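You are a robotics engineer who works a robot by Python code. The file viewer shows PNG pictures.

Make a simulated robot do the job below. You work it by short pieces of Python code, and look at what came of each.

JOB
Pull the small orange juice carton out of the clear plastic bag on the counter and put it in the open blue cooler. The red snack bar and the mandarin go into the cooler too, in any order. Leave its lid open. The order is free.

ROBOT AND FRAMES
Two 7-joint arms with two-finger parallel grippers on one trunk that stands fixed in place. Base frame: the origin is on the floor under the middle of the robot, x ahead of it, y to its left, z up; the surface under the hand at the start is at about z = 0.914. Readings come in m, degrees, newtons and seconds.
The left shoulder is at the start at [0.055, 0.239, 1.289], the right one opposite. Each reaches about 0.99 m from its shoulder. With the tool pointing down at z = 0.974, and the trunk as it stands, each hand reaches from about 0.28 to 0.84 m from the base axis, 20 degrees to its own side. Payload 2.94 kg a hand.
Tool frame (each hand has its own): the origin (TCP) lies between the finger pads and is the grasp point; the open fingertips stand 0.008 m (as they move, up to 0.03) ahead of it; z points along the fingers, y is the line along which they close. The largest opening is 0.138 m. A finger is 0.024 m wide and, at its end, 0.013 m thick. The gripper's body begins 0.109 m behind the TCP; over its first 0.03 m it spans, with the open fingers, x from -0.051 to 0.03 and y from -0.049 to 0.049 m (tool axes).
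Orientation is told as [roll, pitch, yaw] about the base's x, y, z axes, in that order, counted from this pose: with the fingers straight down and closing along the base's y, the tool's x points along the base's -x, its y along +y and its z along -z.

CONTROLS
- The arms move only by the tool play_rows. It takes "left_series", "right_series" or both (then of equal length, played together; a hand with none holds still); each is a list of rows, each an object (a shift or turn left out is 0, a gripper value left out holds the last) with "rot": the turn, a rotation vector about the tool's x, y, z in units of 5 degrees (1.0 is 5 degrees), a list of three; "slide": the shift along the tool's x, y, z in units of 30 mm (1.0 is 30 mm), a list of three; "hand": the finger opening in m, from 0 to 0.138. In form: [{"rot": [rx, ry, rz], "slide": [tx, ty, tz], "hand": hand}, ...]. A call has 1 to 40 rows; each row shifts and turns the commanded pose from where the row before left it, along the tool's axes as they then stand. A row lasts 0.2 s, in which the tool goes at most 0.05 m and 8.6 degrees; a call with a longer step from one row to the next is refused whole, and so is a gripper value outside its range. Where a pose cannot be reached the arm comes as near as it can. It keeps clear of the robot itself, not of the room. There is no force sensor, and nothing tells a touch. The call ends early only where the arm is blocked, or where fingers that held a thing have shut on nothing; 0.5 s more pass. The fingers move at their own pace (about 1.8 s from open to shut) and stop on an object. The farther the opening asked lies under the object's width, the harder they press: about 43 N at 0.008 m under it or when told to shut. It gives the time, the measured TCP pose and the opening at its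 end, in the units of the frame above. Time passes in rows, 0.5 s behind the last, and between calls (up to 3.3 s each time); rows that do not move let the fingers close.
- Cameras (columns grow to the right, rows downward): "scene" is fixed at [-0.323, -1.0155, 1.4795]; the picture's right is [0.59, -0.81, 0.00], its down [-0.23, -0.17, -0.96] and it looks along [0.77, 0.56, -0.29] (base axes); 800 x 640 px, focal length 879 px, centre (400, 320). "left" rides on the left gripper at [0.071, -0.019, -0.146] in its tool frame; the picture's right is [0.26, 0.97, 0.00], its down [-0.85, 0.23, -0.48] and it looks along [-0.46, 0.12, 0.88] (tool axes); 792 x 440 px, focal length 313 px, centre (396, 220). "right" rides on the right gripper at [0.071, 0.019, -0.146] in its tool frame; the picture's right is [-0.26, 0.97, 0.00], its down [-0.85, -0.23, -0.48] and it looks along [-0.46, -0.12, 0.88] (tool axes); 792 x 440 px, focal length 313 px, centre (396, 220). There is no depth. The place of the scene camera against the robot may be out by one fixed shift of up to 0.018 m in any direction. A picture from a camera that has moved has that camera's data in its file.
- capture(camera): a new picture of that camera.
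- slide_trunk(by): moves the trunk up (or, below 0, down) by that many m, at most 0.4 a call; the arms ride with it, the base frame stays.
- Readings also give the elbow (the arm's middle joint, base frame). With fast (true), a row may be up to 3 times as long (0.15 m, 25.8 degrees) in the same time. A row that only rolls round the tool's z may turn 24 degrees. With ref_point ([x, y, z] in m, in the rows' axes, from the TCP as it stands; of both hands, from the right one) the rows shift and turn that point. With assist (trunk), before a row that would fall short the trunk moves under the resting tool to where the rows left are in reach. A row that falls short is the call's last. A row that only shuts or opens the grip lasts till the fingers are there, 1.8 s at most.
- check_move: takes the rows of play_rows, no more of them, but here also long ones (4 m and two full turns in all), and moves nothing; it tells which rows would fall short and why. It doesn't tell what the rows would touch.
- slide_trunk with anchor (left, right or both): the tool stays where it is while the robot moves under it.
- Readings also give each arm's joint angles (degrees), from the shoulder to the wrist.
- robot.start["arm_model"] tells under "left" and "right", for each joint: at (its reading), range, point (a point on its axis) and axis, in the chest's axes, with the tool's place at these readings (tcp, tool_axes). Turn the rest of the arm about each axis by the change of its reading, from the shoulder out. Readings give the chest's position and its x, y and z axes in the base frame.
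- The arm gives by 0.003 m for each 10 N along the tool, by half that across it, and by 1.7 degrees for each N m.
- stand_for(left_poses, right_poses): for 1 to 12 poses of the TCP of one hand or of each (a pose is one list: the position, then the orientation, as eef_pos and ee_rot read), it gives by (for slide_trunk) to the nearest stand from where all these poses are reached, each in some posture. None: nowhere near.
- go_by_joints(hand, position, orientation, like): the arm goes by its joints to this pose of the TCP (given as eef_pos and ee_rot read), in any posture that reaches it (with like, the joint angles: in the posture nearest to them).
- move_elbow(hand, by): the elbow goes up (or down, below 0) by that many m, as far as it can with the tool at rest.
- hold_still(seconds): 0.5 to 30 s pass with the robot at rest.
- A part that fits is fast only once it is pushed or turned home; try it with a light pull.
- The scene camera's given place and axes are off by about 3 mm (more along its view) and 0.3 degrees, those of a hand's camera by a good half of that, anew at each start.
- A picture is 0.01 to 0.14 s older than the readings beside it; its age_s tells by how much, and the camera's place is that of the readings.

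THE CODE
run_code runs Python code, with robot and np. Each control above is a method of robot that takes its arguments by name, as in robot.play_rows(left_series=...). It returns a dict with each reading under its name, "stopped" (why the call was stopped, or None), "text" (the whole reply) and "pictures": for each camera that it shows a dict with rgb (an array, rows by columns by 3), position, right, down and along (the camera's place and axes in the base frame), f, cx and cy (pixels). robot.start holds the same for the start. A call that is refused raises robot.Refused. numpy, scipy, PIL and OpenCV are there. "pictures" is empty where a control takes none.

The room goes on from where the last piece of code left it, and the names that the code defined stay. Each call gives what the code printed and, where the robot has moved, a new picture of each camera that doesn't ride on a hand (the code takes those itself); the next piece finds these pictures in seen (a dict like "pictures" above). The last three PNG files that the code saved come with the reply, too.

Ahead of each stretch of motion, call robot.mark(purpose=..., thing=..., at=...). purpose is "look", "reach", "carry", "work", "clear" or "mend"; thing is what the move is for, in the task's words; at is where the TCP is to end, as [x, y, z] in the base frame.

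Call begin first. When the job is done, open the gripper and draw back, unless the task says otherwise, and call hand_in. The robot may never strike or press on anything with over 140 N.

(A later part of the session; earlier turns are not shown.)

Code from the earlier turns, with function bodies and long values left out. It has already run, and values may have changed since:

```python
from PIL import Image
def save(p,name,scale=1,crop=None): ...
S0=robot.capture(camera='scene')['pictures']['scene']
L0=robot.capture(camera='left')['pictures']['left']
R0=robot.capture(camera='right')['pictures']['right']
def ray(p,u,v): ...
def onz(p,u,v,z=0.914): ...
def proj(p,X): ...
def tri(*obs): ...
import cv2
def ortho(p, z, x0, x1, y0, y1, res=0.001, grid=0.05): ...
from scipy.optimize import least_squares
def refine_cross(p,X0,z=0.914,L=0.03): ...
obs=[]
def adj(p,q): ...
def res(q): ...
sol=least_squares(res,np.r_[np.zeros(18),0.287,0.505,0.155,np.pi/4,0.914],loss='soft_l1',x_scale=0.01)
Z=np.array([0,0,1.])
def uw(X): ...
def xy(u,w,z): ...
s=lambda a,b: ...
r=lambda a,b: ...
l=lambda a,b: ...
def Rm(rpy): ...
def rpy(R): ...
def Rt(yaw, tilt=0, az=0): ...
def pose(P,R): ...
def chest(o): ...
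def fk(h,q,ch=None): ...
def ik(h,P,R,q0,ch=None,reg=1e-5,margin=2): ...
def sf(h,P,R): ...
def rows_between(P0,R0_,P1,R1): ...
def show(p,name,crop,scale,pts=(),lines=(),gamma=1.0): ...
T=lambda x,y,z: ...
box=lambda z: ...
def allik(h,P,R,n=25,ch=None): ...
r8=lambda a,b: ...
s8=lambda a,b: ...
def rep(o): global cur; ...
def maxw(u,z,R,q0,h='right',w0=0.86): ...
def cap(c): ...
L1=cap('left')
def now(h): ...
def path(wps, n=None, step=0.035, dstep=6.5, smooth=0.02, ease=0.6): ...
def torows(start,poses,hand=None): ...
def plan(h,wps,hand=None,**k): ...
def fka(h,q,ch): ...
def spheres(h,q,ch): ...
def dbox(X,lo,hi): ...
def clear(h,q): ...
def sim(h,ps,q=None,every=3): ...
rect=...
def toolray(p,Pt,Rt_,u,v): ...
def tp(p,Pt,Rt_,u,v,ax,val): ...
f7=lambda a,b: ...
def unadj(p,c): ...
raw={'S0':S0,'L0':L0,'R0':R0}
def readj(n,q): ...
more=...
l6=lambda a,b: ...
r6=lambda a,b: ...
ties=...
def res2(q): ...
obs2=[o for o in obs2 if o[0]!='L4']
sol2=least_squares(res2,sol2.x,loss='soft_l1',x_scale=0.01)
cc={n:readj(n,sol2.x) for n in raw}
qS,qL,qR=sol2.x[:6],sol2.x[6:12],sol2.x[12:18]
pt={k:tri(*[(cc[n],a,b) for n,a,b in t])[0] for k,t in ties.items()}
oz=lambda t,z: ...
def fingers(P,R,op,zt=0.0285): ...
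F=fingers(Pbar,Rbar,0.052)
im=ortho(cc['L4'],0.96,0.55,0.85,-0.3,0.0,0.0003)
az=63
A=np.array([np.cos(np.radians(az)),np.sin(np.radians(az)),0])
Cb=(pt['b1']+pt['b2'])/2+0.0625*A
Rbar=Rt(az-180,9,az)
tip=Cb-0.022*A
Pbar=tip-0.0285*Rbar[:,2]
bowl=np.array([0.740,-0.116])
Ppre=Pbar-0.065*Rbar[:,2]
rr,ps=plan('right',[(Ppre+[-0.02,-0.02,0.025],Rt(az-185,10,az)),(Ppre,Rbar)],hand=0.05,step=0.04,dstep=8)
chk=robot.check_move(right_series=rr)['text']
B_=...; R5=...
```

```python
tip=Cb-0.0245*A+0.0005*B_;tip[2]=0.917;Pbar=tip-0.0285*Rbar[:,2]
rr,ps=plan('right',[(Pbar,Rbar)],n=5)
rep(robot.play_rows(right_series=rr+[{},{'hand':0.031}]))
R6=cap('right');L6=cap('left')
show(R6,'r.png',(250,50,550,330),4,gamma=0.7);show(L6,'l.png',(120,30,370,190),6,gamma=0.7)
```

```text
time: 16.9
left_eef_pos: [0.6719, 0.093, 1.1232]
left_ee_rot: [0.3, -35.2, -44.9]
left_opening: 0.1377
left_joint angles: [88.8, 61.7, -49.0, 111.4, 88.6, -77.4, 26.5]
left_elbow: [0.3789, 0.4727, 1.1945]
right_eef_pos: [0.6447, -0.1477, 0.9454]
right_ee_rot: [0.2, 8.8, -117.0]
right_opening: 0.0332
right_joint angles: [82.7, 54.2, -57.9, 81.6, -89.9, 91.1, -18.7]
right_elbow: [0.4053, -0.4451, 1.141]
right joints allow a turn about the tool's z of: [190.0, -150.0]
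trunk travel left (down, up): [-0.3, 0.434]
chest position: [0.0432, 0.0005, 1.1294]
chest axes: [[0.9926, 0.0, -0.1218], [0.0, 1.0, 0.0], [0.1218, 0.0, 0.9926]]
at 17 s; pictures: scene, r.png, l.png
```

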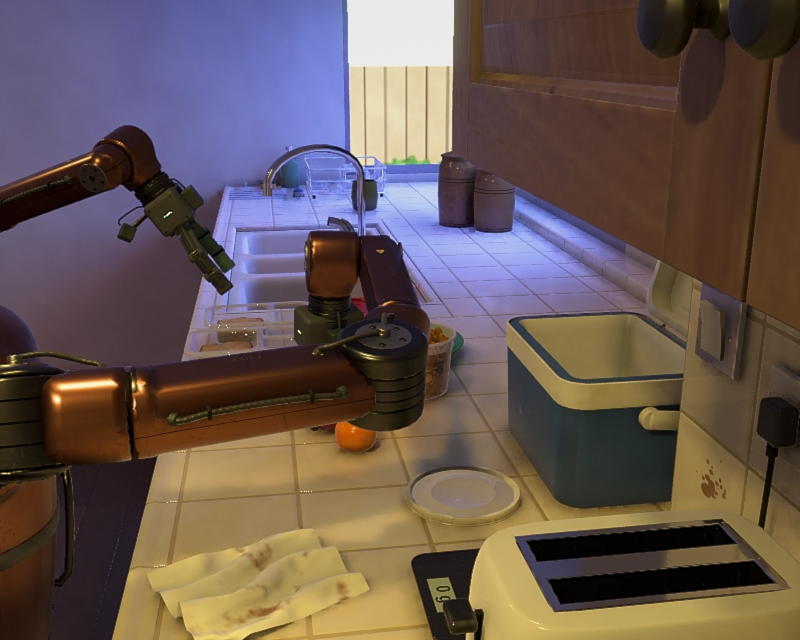

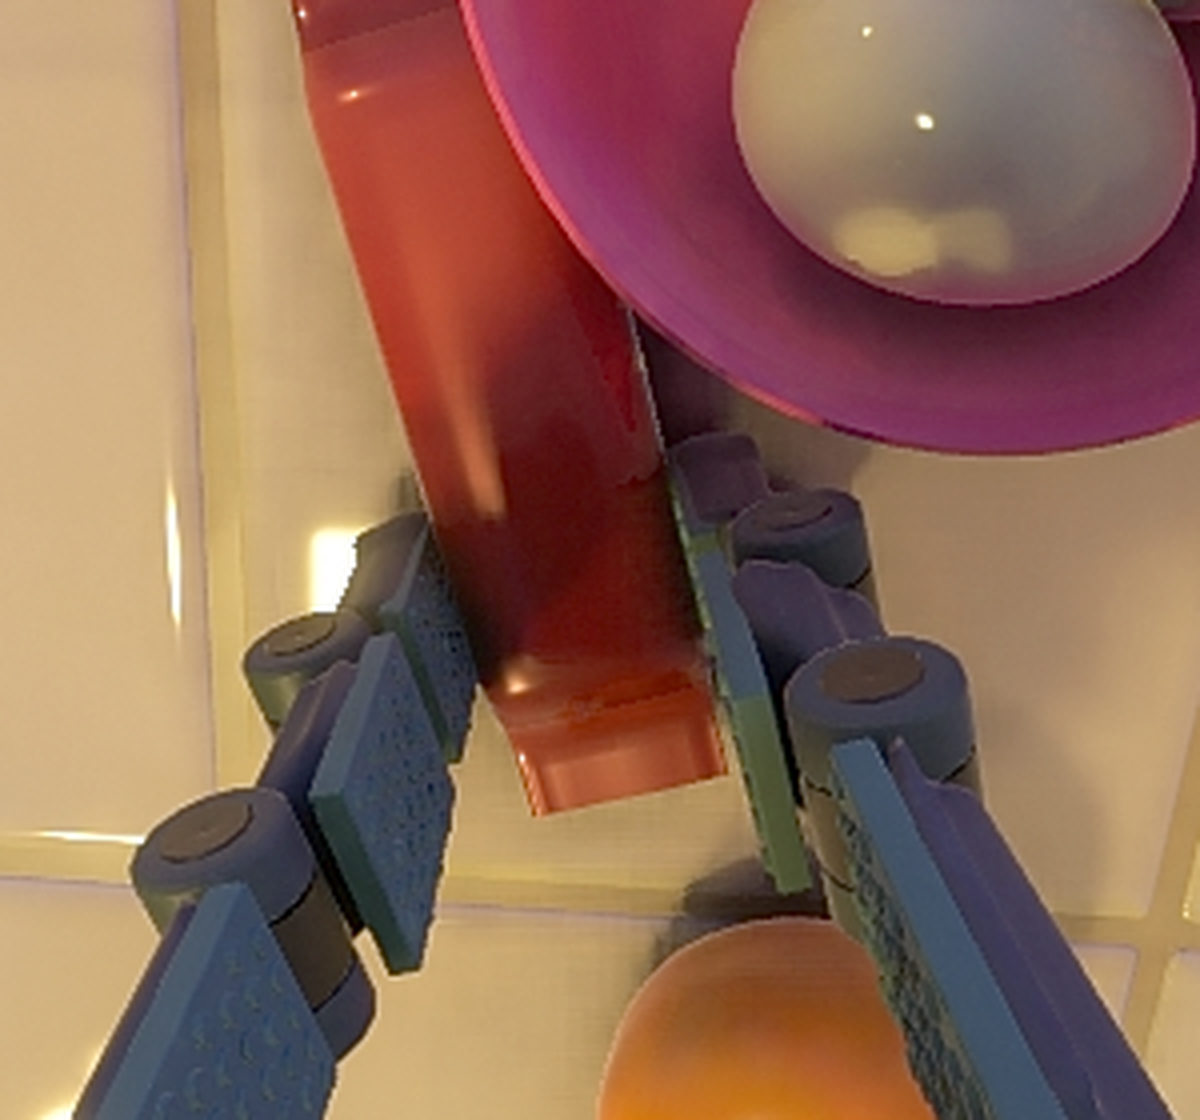

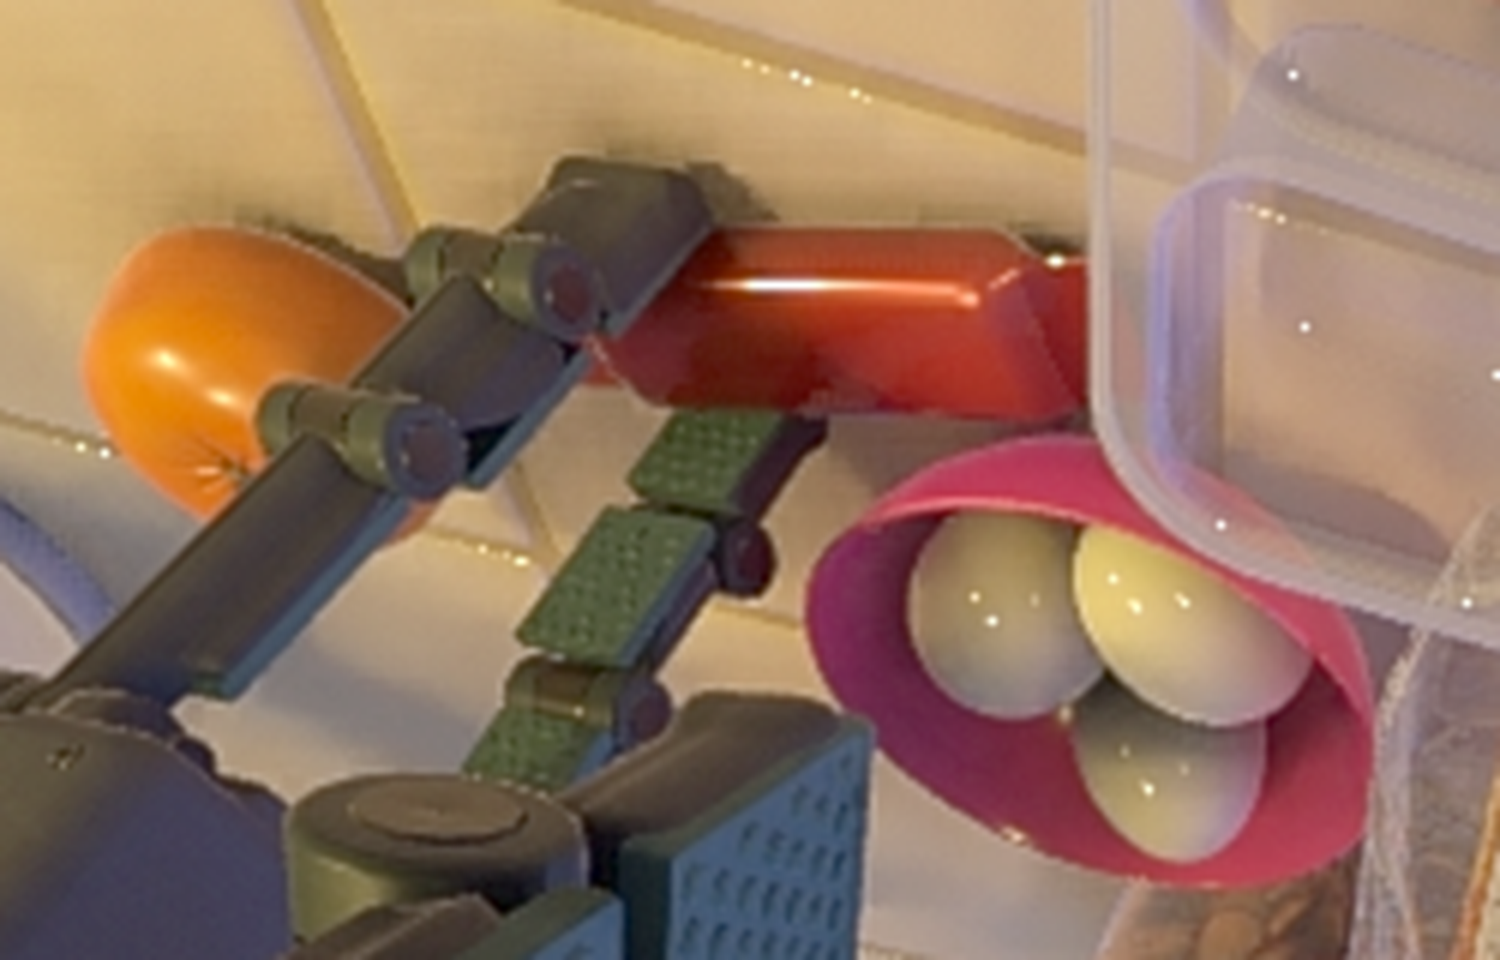

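```python
robot.mark(purpose='carry',thing='red snack bar',at=[float(v) for v in xy(0.115,0.94,0.966)])
Pg,Rg=now('right')
barT=[Rg.T@(Cb+a*A+b*B_+Z*dz-Pg) for a,b,dz in [(a,b,0) for a in(.0625,-.0625) for b in(.015,-.015)]+[(a,b,-.011) for a in(.042,-.042) for b in(.017,-.017)]]
wps=[(Pg+0.017*B_-0.006*A+0.008*Z,Rg),(Pg+0.019*B_-0.018*A+0.04*Z,Rg),(Pg+0.015*B_-0.04*A+0.075*Z,Rg)]
rr,ps=plan('right',wps,n=8,smooth=0.005)
rep(robot.play_rows(right_series=rr))
R7=cap('right');L7=cap('left')
show(R7,'r.png',(250,50,550,330),4,gamma=0.7);show(L7,'l.png',(70,30,370,230),5,gamma=0.7)
```

```text
time: 19.1
left_eef_pos: [0.6719, 0.093, 1.1231]
left_ee_rot: [0.3, -35.2, -44.9]
left_opening: 0.1377
left_joint angles: [88.8, 61.7, -49.0, 111.4, 88.6, -77.4, 26.5]
left_elbow: [0.3789, 0.4727, 1.1945]
right_eef_pos: [0.6122, -0.176, 1.0201]
right_ee_rot: [0.2, 8.8, -117.0]
right_opening: 0.0332
right_joint angles: [86.0, 60.5, -54.4, 86.7, -84.7, 97.2, -17.2]
right_elbow: [0.3811, -0.4721, 1.175]
right joints allow a turn about the tool's z of: [190.0, -150.0]
trunk travel left (down, up): [-0.3, 0.434]
chest position: [0.0432, 0.0005, 1.1294]
chest axes: [[0.9925, 0.0, -0.1218], [0.0, 1.0, 0.0], [0.1218, 0.0, 0.9925]]
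at 19 s; pictures: scene, r.png, l.png
```

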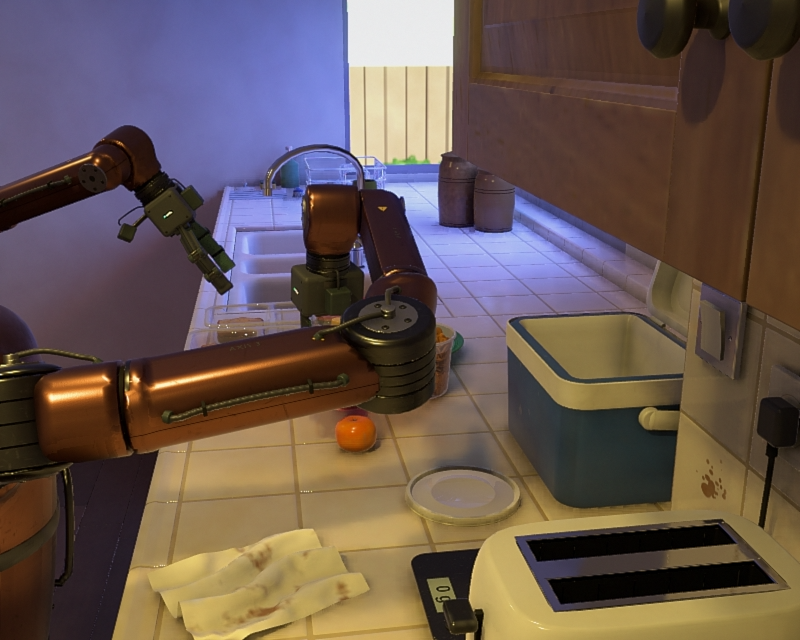

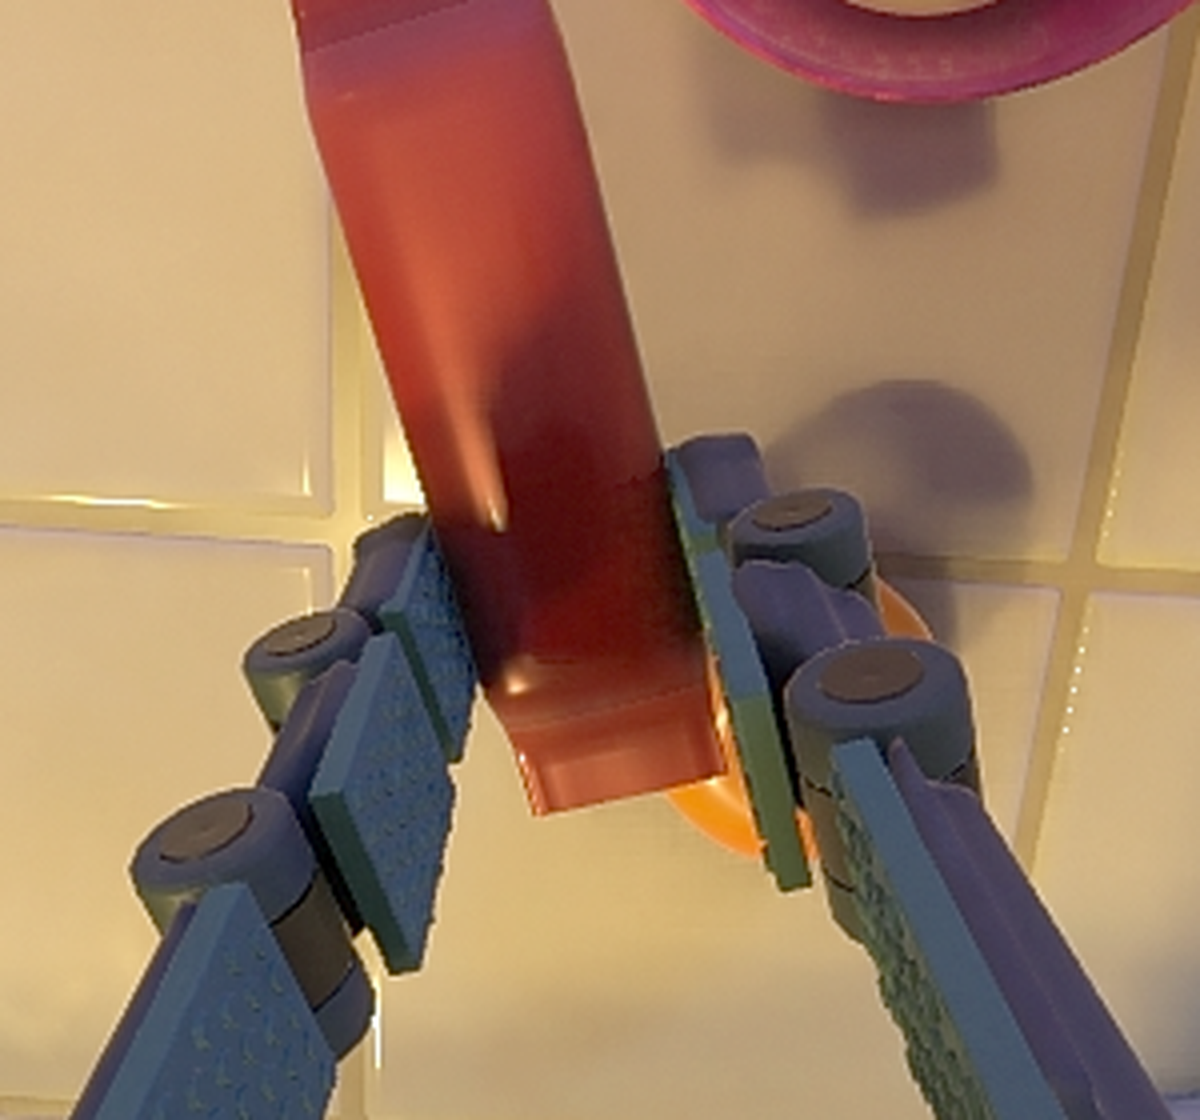

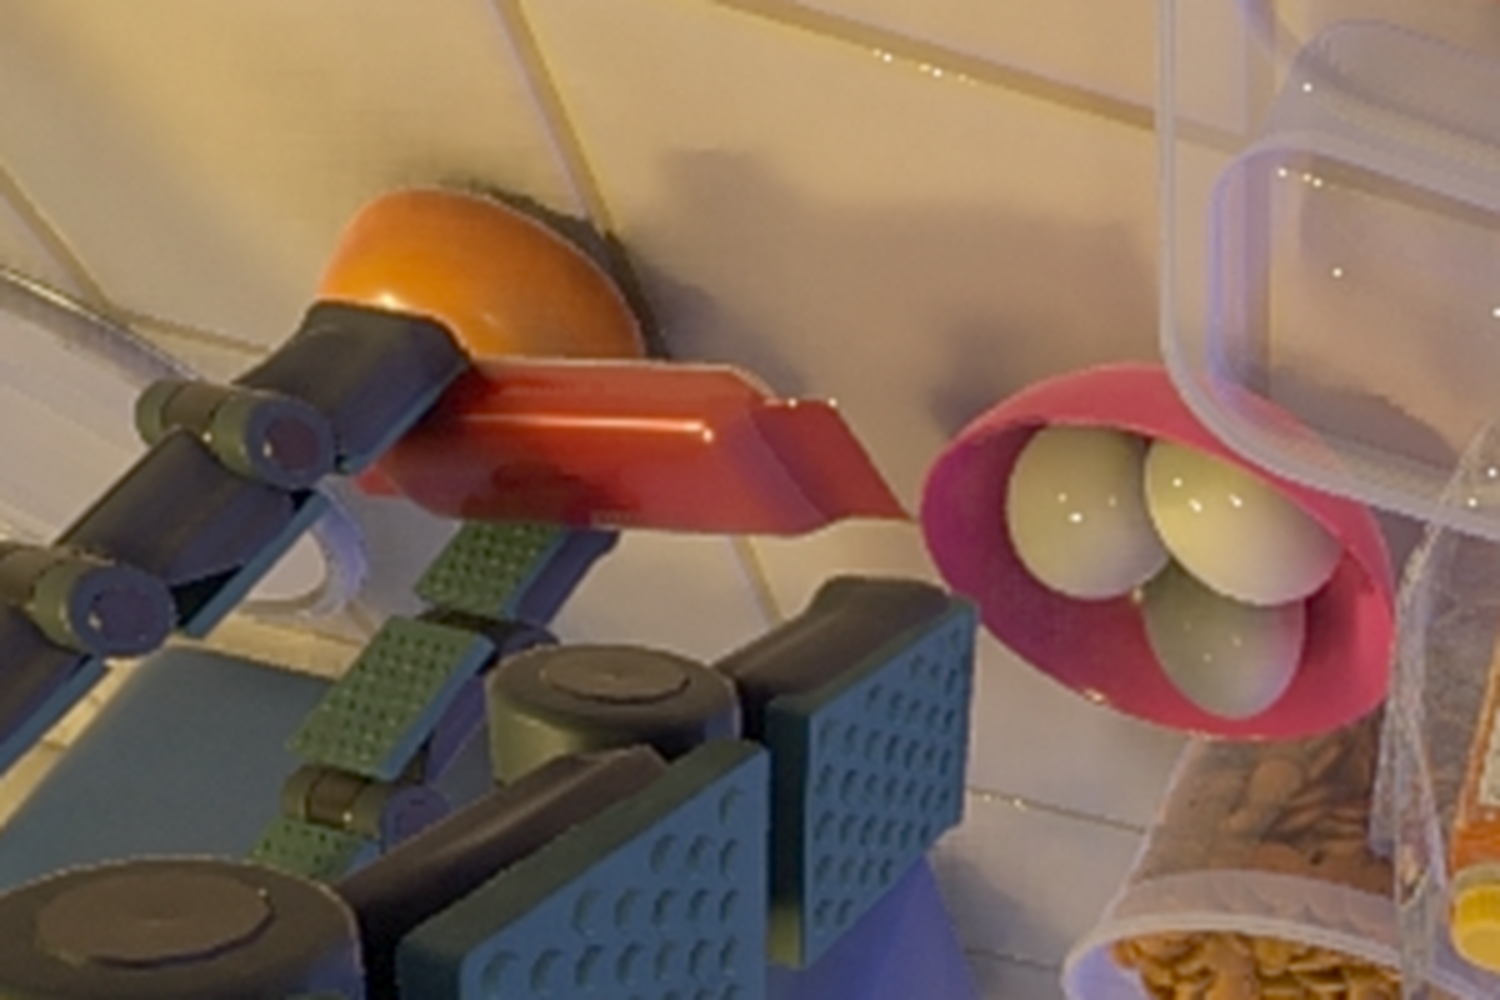

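```python
Rtop=Rt(155,17,-25);Ptop=xy(0.122,0.918,1.152)
wps=[(xy(0.24,0.71,1.135),Rt(190,18,5)),(xy(0.17,0.84,1.16),Rt(165,19,-18)),(Ptop,Rtop)]
rr,ps=plan('right',wps,step=0.035,dstep=7);sim('right',ps,every=0)
for P,R in ps[7::2]:
    B=np.array([uw(P+R@b) for b in barT]);print(uw(P),B[:,1].min().round(3),B[:,1].max().round(3),B[:,2].min().round(3))
chk=robot.check_move(right_series=rr)['text'];print(len(rr),chk)
if 'every row' in chk:
    rep(robot.play_rows(right_series=rr))
    R8=cap('right');S8=cap('scene')
    show(R8,'r.png',(0,0,792,440),2,[],[rect(1.095),rect(0.934)],0.8)
```

```text
min clear {'cab': 0.037, 'wall': 0.071, 'toast': 0.109, 'counter': 0.177, 'cool': 0.161} err 0.0
[0.2476 0.6929 1.1219] 0.665 0.751 1.088
[0.223  0.7416 1.141 ] 0.71 0.814 1.107
[0.1919 0.7994 1.1522] 0.766 0.882 1.119
[0.1595 0.8569 1.1578] 0.823 0.946 1.124
[0.129  0.9067 1.1532] 0.872 0.998 1.12
17 every row is in reach
time: 23.0
left_eef_pos: [0.6719, 0.093, 1.1232]
left_ee_rot: [0.4, -35.2, -45.1]
left_opening: 0.1377
left_joint angles: [88.8, 61.7, -49.0, 111.4, 88.6, -77.4, 26.5]
left_elbow: [0.3789, 0.4727, 1.1945]
right_eef_pos: [0.7355, -0.563, 1.151]
right_ee_rot: [0.2, 17.1, 155.3]
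right_opening: 0.0332
right_joint angles: [100.4, 68.2, -57.5, 32.2, -105.4, 98.7, 9.2]
right_elbow: [0.3552, -0.4826, 1.262]
right joints allow a turn about the tool's z of: [160.0, -180.0]
trunk travel left (down, up): [-0.3, 0.434]
chest position: [0.0432, 0.0004, 1.1294]
chest axes: [[0.9925, 0.0, -0.1219], [0.0, 1.0, 0.0], [0.1219, 0.0, 0.9925]]
at 23 s; pictures: scene, r.png
```

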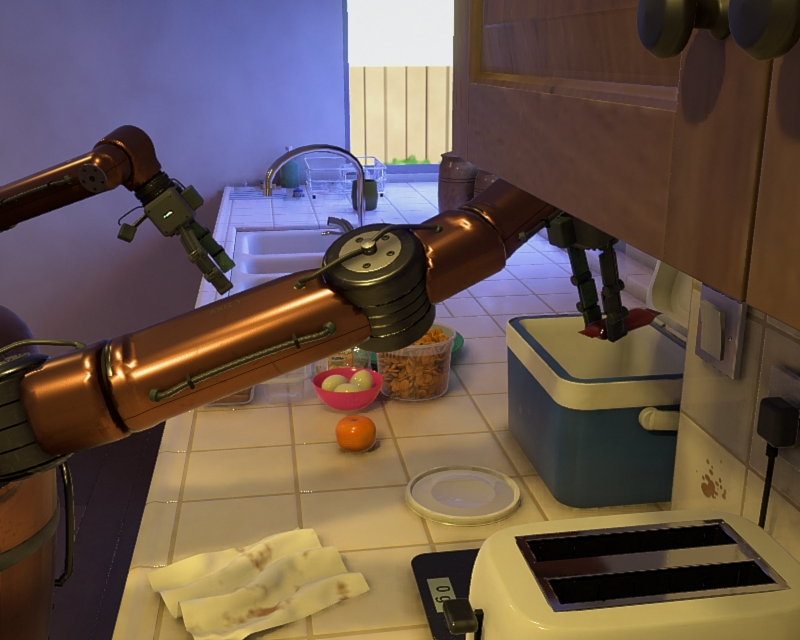

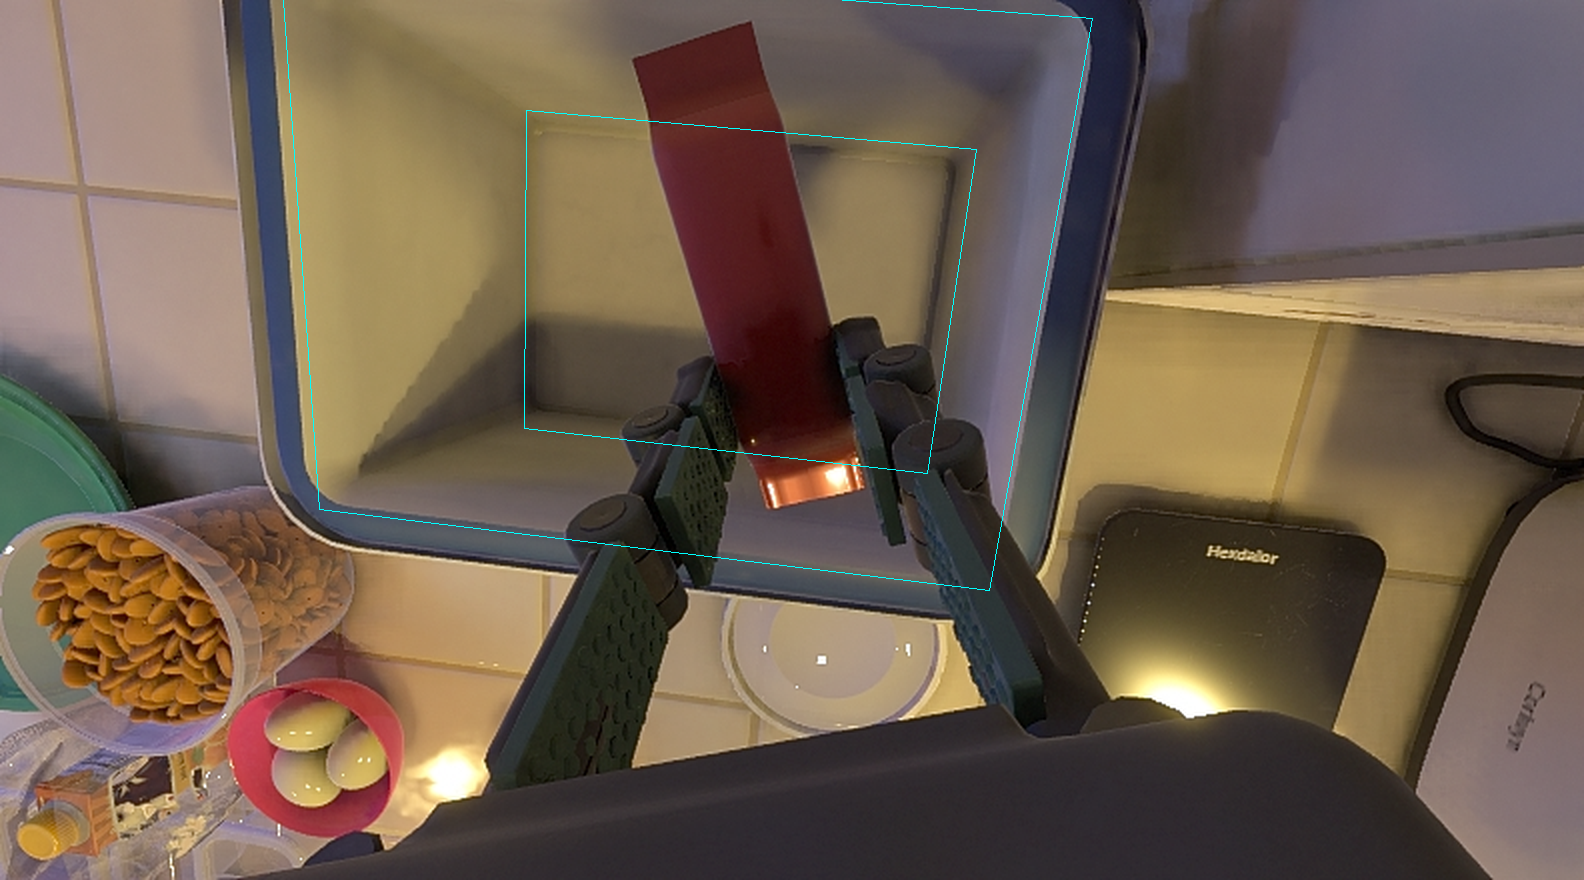

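```python
def enh(p,crop,scale,name):
    a=p['rgb'][crop[1]:crop[3],crop[0]:crop[2]]
    lab=cv2.cvtColor(a,cv2.COLOR_RGB2LAB);lab[...,0]=cv2.createCLAHE(4,(3,3)).apply(lab[...,0])
    im=Image.fromarray(cv2.cvtColor(lab,cv2.COLOR_LAB2RGB));im.resize((im.width*scale,im.height*scale),Image.LANCZOS).save(name)
enh(R8,(230,30,520,250),5,'r.png');enh(L0,(0,50,170,230),7,'l.png')
for z in(0.92,0.93,0.94): print(z,[uw(onz(R8,a/2,b/2,z))[:2] for a,b in((533,128),(955,160),(530,410))])
print([uw(onz(R8,a/2,b/2,1.095))[:2] for a,b in((285,250),(450,531),(800,566),(1040,320),(1060,8))])
```

```text
0.92 [array([0.303 , 1.0353]), array([0.0547, 1.038 ]), array([0.3037, 0.865 ])]
0.93 [array([0.2981, 1.0331]), array([0.0562, 1.0357]), array([0.2987, 0.8672])]
0.94 [array([0.2932, 1.031 ]), array([0.0576, 1.0335]), array([0.2938, 0.8694])]
[array([0.3059, 0.9508]), array([0.2482, 0.8536]), array([0.1152, 0.8565]), array([0.0455, 0.9526]), array([0.056 , 1.0432])]
at 23 s; pictures: r.png, l.png
```

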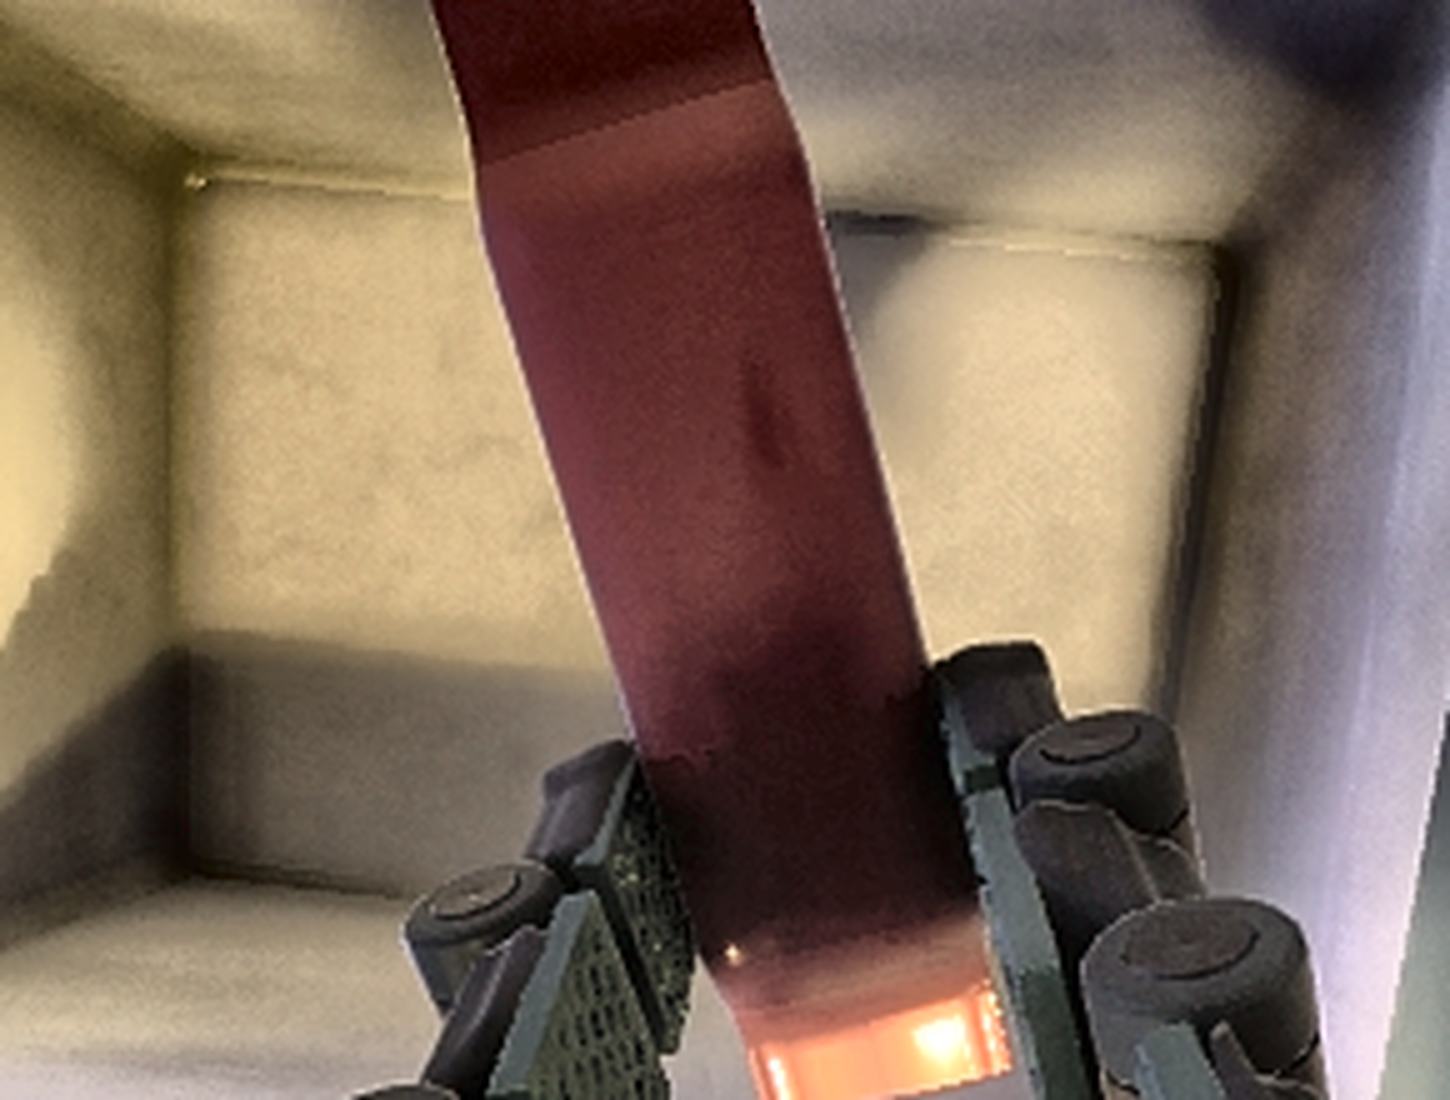

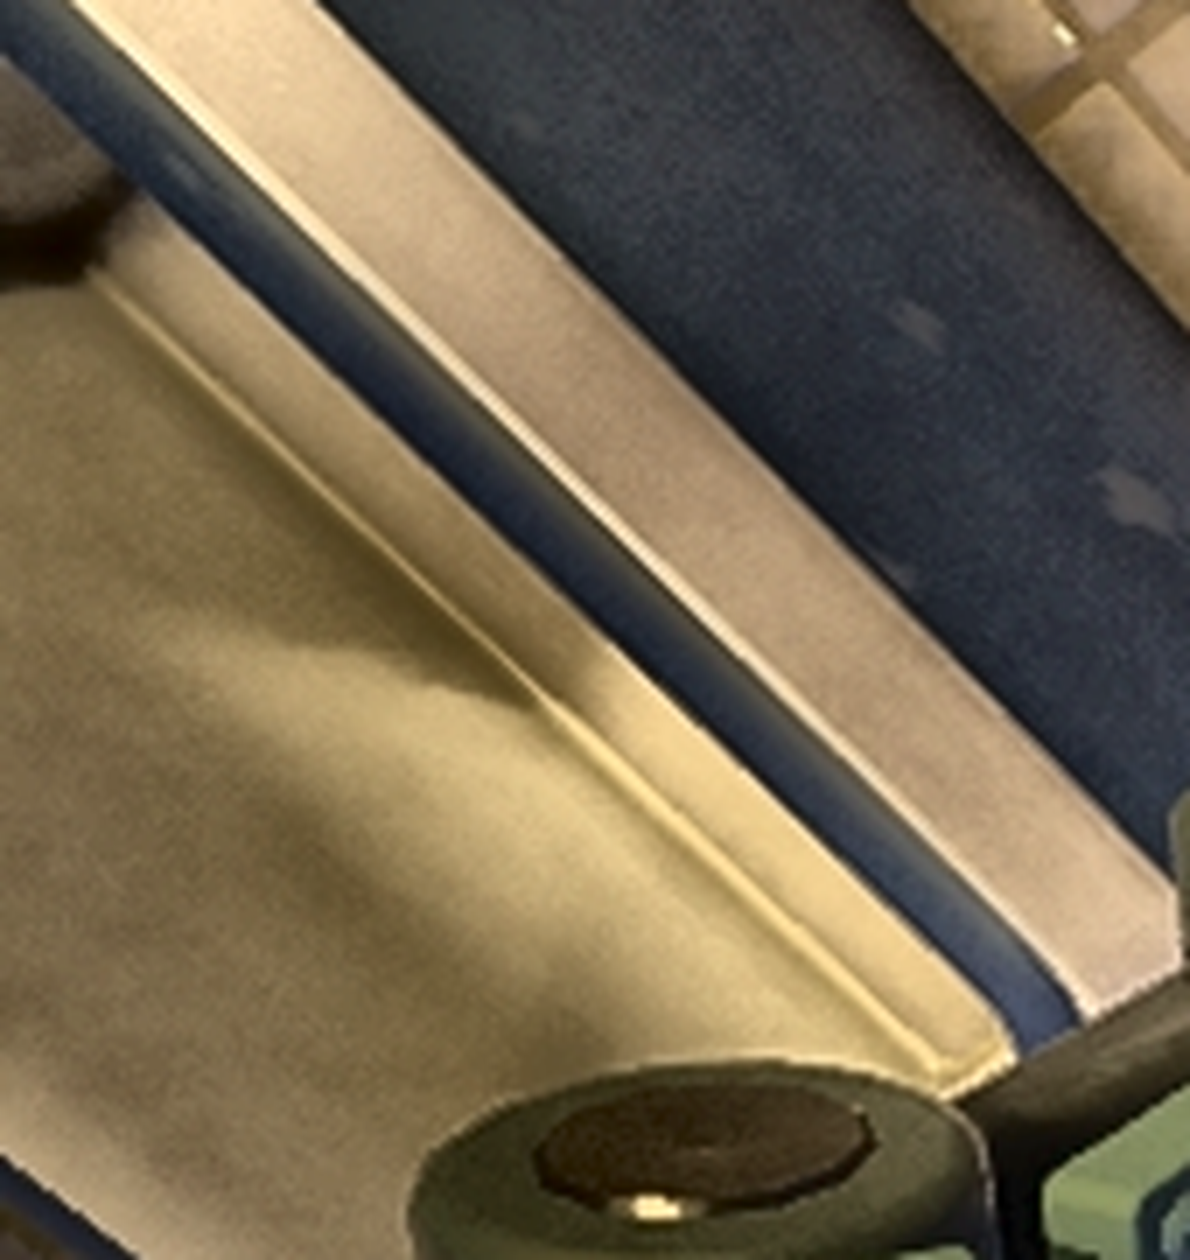

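```python
for a,b in(((197,180),(938,1075)),((1218,255),(88,268))):
    X,e=tri((R8,230+a[0]/5,30+a[1]/5),(cc['L0'],b[0]/7,50+b[1]/7));print(uw(X),e)
def boxpts(x0,x1,y0,y1,z0,z1):
    return [(x,y,z) for x in(x0,x1) for y in(y0,y1) for z in np.linspace(z0,z1,8)]
def grip_pts(op):
    G=boxpts(-.03,.03,-.049,.049,-.175,-.109)+boxpts(-.051,-.03,-.022,.022,-.153,-.117)+boxpts(.06,.098,0,.045,-.175,-.138)+boxpts(-.033,.033,-.033,.033,-.25,-.175)
    G+=boxpts(-.013,.013,-op/2-.014,op/2+.014,-.005,.029)+boxpts(-.019,.019,-op/2-.026,op/2+.026,-.06,-.005)
    return np.array(G)
FL=0.941
def cool_clear(P,R,pts_):
    X=np.array([uw(P+R@g) for g in pts_]);tpr=0.008*np.clip((1.095-X[:,2])/0.155,0,1)
    d=np.stack([X[:,0]-0.046-tpr,0.304-tpr-X[:,0],X[:,1]-0.856-tpr,1.042-tpr-X[:,1]],1)
    up=np.maximum(0,X[:,2]-1.096)[:,None]
    dd=np.where(up>0,np.hypot(np.maximum(d,0),up),d)
    return dd.min(0).round(3),round(float(X[:,2].min()-FL),3)
for az_,u_,w_ in((-25,0.122,0.937),(-15,0.125,0.94),(-10,0.128,0.942),(-45,0.112,0.935)):
    R=Rt(az_+180,9,az_);P=xy(u_,w_,FL+0.0315+0.002)
    print(az_,cool_clear(P,R,grip_pts(0.048)),cool_clear(P,R,barT),ik('right',P,R,np.array(cur['right_joint angles']),chest(cur)))
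```

```text
[0.2884 1.0287 0.9456] [array([-1.1, -0.8]), array([ 0.1, -0.7])]
[0.062  1.0318 0.9417] [array([-0.1, -0. ]), array([ 0. , -0.1])]
-25 (array([0.013, 0.123, 0.007, 0.036]), 0.003) (array([0.043, 0.129, 0.036, 0.008]), 0.002) (array([  86.0462,   61.7565,  -56.2296,   23.9482, -101.799 ,   90.4413,
          5.1138]), np.float64(9.279410927818753e-07))
-15 (array([0.012, 0.121, 0.012, 0.033]), 0.003) (array([0.042, 0.113, 0.039, 0.009]), 0.002) (array([  86.7034,   60.4647,  -55.5439,   20.2331, -101.4313,   90.1078,
         -7.1116]), np.float64(2.5908601521201892e-06))
-10 (array([0.013, 0.119, 0.015, 0.033]), 0.003) (array([0.043, 0.104, 0.042, 0.01 ]), 0.002) (array([  87.6063,   59.0433,  -55.1871,   16.7426, -101.6634,   89.9197,
        -13.9654]), np.float64(4.447191943023345e-06))
-45 (array([0.01 , 0.136, 0.008, 0.044]), 0.003) (array([0.042, 0.167, 0.037, 0.009]), 0.002) (array([  86.1336,   62.5237,  -57.4598,   26.1758, -103.5094,   91.5759,
         26.4149]), np.float64(8.632412397870673e-07))
at 23 s; pictures: none, as the robot has not moved
```

```python
Pb=xy(0.114,0.935,FL+0.0315+0.003);Rb=Rt(135,7.5,-45)
wps=[(xy(0.115,0.927,1.06),Rt(137,11,-43)),(Pb,Rb)]
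rr,ps=plan('right',wps,n=10);sim('right',ps,every=2)
for P,R in ps: print(cool_clear(P,R,grip_pts(0.034)),cool_clear(P,R,barT))
chk=robot.check_move(right_series=rr)['text'];print(len(rr),chk)
if 'every row' in chk:
    rep(robot.play_rows(right_series=rr))
    R9=cap('right');S9=cap('scene');print(uw(now('right')[0]))
    show(R9,'r.png',(0,0,792,440),2,[],[],0.8);show(S9,'s.png',(480,200,720,520),4,gamma=0.7)
```

```text
0 [0.1214 0.9189 1.143 ] [ 100.   68.  -58.   32. -105.   98.   11.] 0.0 [-0.0922  0.5916  1.2553] 0.043
2 [0.1187 0.9223 1.108 ] [  97.   67.  -58.   31. -105.   98.   17.] 0.0 [-0.0866  0.5951  1.2413] 0.065
4 [0.1159 0.9262 1.0677] [  94.   65.  -58.   28. -106.   97.   23.] 0.0 [-0.0765  0.5981  1.2252] 0.092
6 [0.1146 0.9304 1.0242] [  91.   63.  -58.   25. -105.   95.   25.] 0.0 [-0.0686  0.6009  1.2057] 0.122
8 [0.1141 0.9341 0.9845] [  88.   61.  -58.   22. -104.   93.   24.] 0.0 [-0.0594  0.6023  1.1876] 0.142
9 [0.114  0.935  0.9755] [  88.   60.  -58.   21. -104.   92.   24.] 0.0 [-0.0564  0.6023  1.1837] 0.146
min clear {'cab': 0.043, 'wall': 0.05, 'toast': 0.127, 'counter': 0.179, 'cool': 0.08} err 0.0
(array([0.047, 0.148, 0.051, 0.096]), 0.17) (array([0.056, 0.144, 0.036, 0.05 ]), 0.169)
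(array([0.042, 0.144, 0.046, 0.094]), 0.155) (array([0.052, 0.146, 0.03 , 0.037]), 0.154)
(array([0.029, 0.141, 0.04 , 0.093]), 0.136) (array([0.051, 0.152, 0.031, 0.027]), 0.134)
(array([0.026, 0.142, 0.04 , 0.093]), 0.116) (array([0.051, 0.158, 0.032, 0.024]), 0.115)
(array([0.024, 0.143, 0.041, 0.092]), 0.096) (array([0.049, 0.163, 0.033, 0.021]), 0.095)
(array([0.023, 0.143, 0.042, 0.091]), 0.074) (array([0.048, 0.165, 0.034, 0.019]), 0.074)
(array([0.022, 0.143, 0.035, 0.088]), 0.052) (array([0.046, 0.165, 0.035, 0.016]), 0.052)
(array([0.02 , 0.141, 0.016, 0.065]), 0.03) (array([0.045, 0.165, 0.036, 0.013]), 0.029)
(array([0.019, 0.141, 0.011, 0.049]), 0.013) (array([0.044, 0.165, 0.036, 0.011]), 0.011)
(array([0.018, 0.14 , 0.012, 0.04 ]), 0.004) (array([0.044, 0.165, 0.037, 0.01 ]), 0.002)
10 every row is in reach
time: 25.6
left_eef_pos: [0.6718, 0.0928, 1.1233]
left_ee_rot: [0.4, -35.2, -45.1]
left_opening: 0.1377
left_joint angles: [88.8, 61.7, -49.0, 111.4, 88.6, -77.4, 26.5]
left_elbow: [0.3789, 0.4727, 1.1945]
right_eef_pos: [0.7408, -0.5804, 0.9756]
right_ee_rot: [-0.4, 7.5, 134.8]
right_opening: 0.0332
right_joint angles: [87.3, 61.2, -58.0, 22.5, -102.8, 92.4, 24.6]
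right_elbow: [0.3828, -0.4698, 1.182]
right joints allow a turn about the tool's z of: [140.0, -190.0]
trunk travel left (down, up): [-0.3, 0.434]
chest position: [0.0432, 0.0003, 1.1294]
chest axes: [[0.9926, 0.0, -0.1218], [0.0, 1.0, 0.0002], [0.1218, -0.0002, 0.9926]]
[0.1134 0.9342 0.9756]
at 26 s; pictures: scene, r.png, s.png
```

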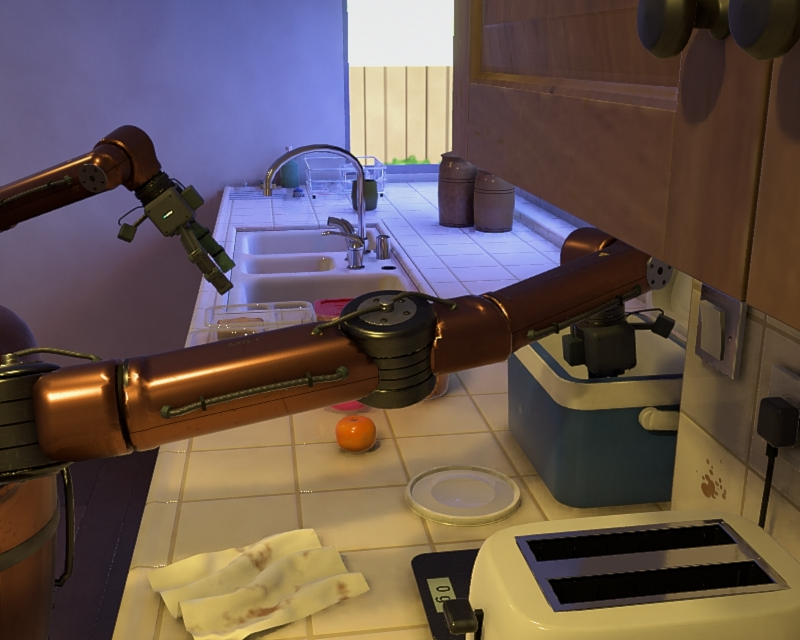

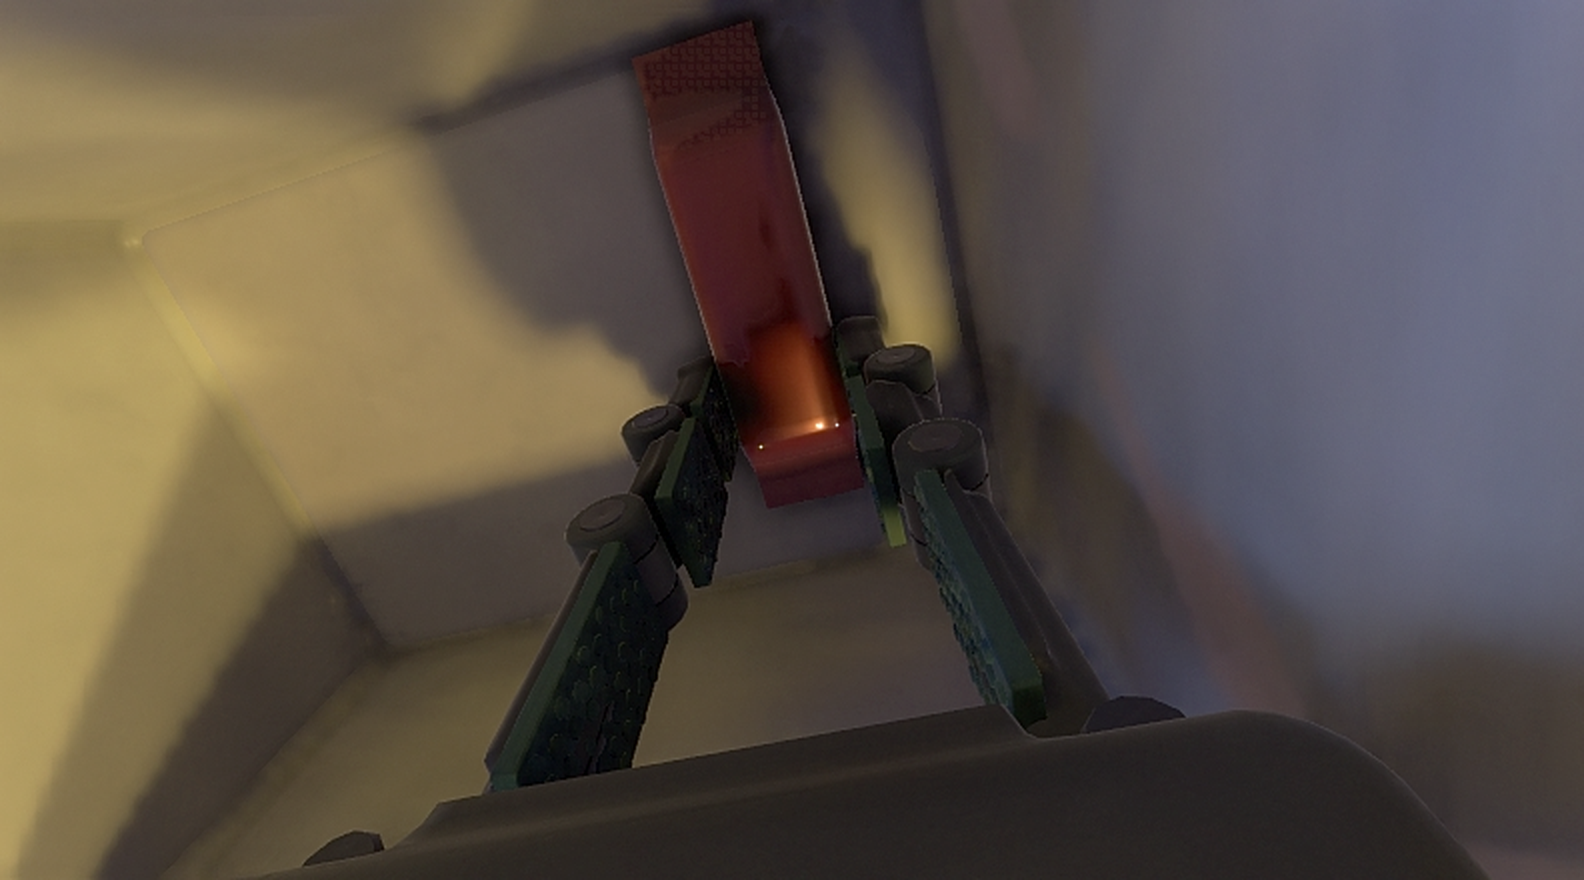

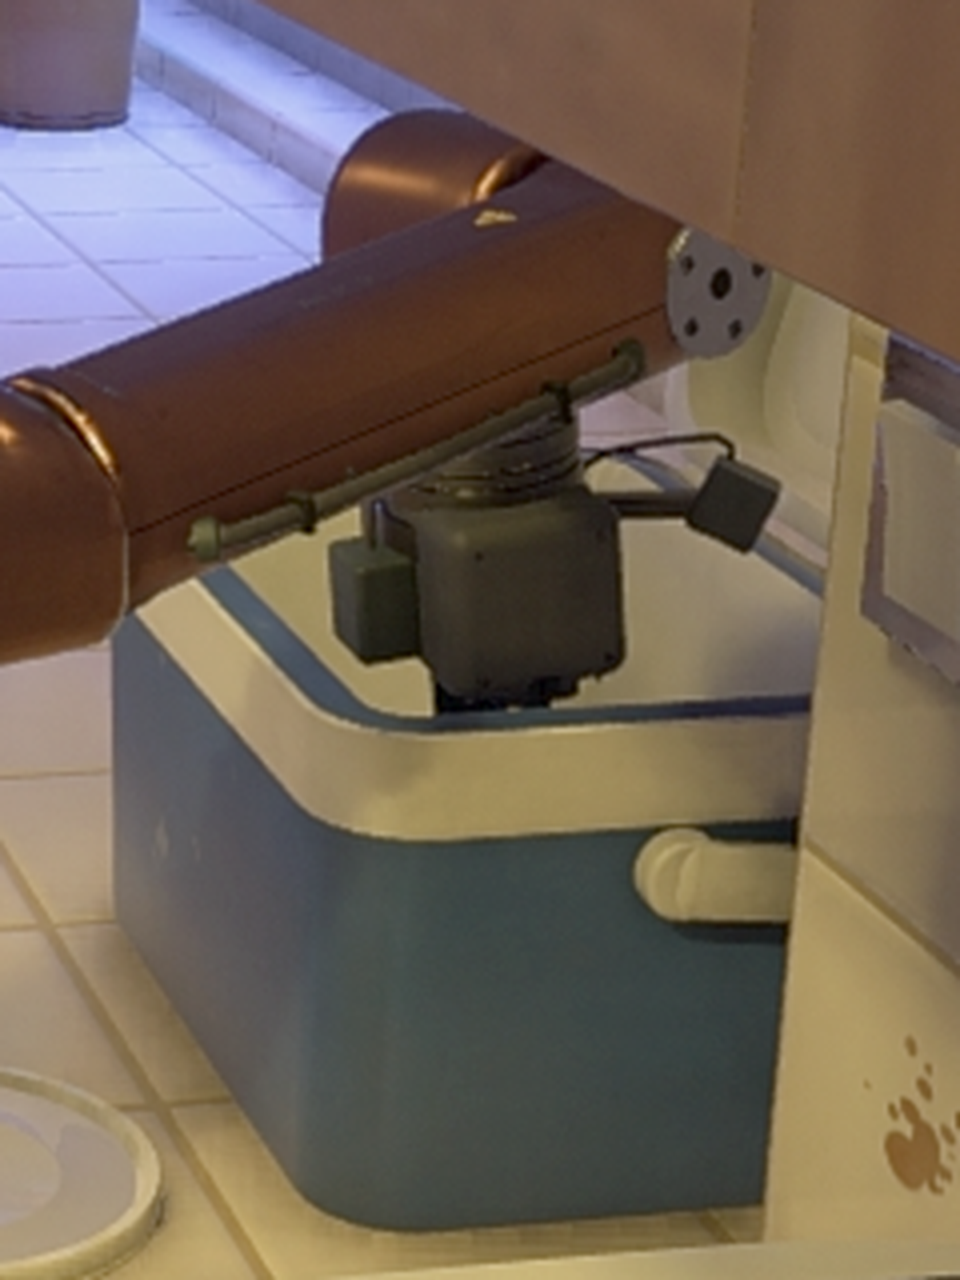

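```python
X,e=tri((R8,230+197/5,30+180/5),(cc['L0'],938/7,50+1075/7),(R9,132/2,241/2));print(uw(X),e)
X,e=tri((R8,230+197/5,30+180/5),(R9,132/2,241/2));print(uw(X),e)
X,e=tri((R8,230+190/5,30+872/5),(R9,385/2,652/2));print(uw(X),e)
for p_,uv in((cc['R4'],[(170+946/6,80),(170+1393/6,80),(170+1170/6,253/6),(170+1180/6,743/6)]),(R5,[(200+807/4,1080/4),(200+1115/4,1080/4),(200+960/4,924/4),(200+960/4,1241/4)])):
    Q=np.array([onz(p_,a,b,0.94) for a,b in uv]);print(Q.mean(0),np.linalg.norm(Q[0]-Q[1]),np.linalg.norm(Q[2]-Q[3]))
qn=np.array(cur['right_joint angles'])
for az_,t_,u_,w_ in((-45,20,0.185,0.975),(-30,20,0.185,0.975),(-20,20,0.19,0.972),(-20,24,0.195,0.985),(-10,22,0.195,0.975),(-30,24,0.185,0.99)):
    R=Rt(az_+180,t_,az_);P=xy(u_,w_,0.977)
    F=np.array([uw(x) for x in fingers(P,R,0.072,0.027)[0]+fingers(P,R,0.072,0.027)[3]])
    print(az_,t_,cool_clear(P,R,grip_pts(0.072)),F[:,0].min().round(3),uw(P+0.011*R[:,2]),ik('right',P,R,qn,chest(cur)))
```

```text
[0.288  1.0275 0.9455] [array([-0.8,  0.4]), array([ 0.4, -1.2]), array([-4.6, -2.7])]
[0.2874 1.0269 0.9446] [array([0.1, 1.2]), array([-1.6, -2. ])]
[0.2888 0.872  0.9434] [array([-0.4, -0.5]), array([1. , 0.5])]
[ 0.6164 -0.2342  0.94  ] 0.06257126227053128 0.06423305249809631
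[ 0.6168 -0.2349  0.94  ] 0.06113850912917085 0.07175575943394351
-45 20 (array([0.071, 0.051, 0.02 , 0.038]), 0.004) 0.136 [0.185  0.9788 0.9667] (array([  93.3867,   49.0679,  -61.5703,    7.3454, -108.8045,   78.7152,
         23.0516]), np.float64(9.344878612238605e-06))
-30 20 (array([0.066, 0.049, 0.018, 0.025]), 0.004) 0.137 [0.186  0.9786 0.9667] (array([  89.6995,   54.3565,  -58.3819,   16.3435, -105.4237,   78.3132,
         10.7105]), np.float64(2.976527520947082e-06))
-20 20 (array([0.067, 0.045, 0.017, 0.022]), 0.004) 0.145 [0.1916 0.9754 0.9667] (array([  88.4415,   55.4429,  -56.5035,   17.695 , -103.0601,   78.035 ,
          0.4796]), np.float64(3.2401487334205736e-06))
-20 24 (array([0.067, 0.041, 0.021, 0.007]), 0.004) 0.151 [0.1969 0.9891 0.967 ] (array([  86.9393,   56.6129,  -56.0221,   20.7228, -103.1889,   73.9101,
          2.0195]), np.float64(2.1610185744536225e-06))
-10 22 (array([0.061, 0.044, 0.021, 0.012]), 0.004) 0.154 [0.1974 0.9784 0.9668] (array([  86.6564,   56.6283,  -54.1738,   18.9572, -100.414 ,   76.1866,
        -10.2082]), np.float64(3.5623139002318746e-06))
-30 24 (array([0.065, 0.05 , 0.023, 0.009]), 0.004) 0.138 [0.1862 0.9943 0.967 ] (array([  88.2406,   55.8568,  -58.2023,   19.5678, -105.9635,   74.3698,
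         12.3481]), np.float64(1.7324360985174495e-06))
at 26 s; pictures: none, as the robot has not moved
```

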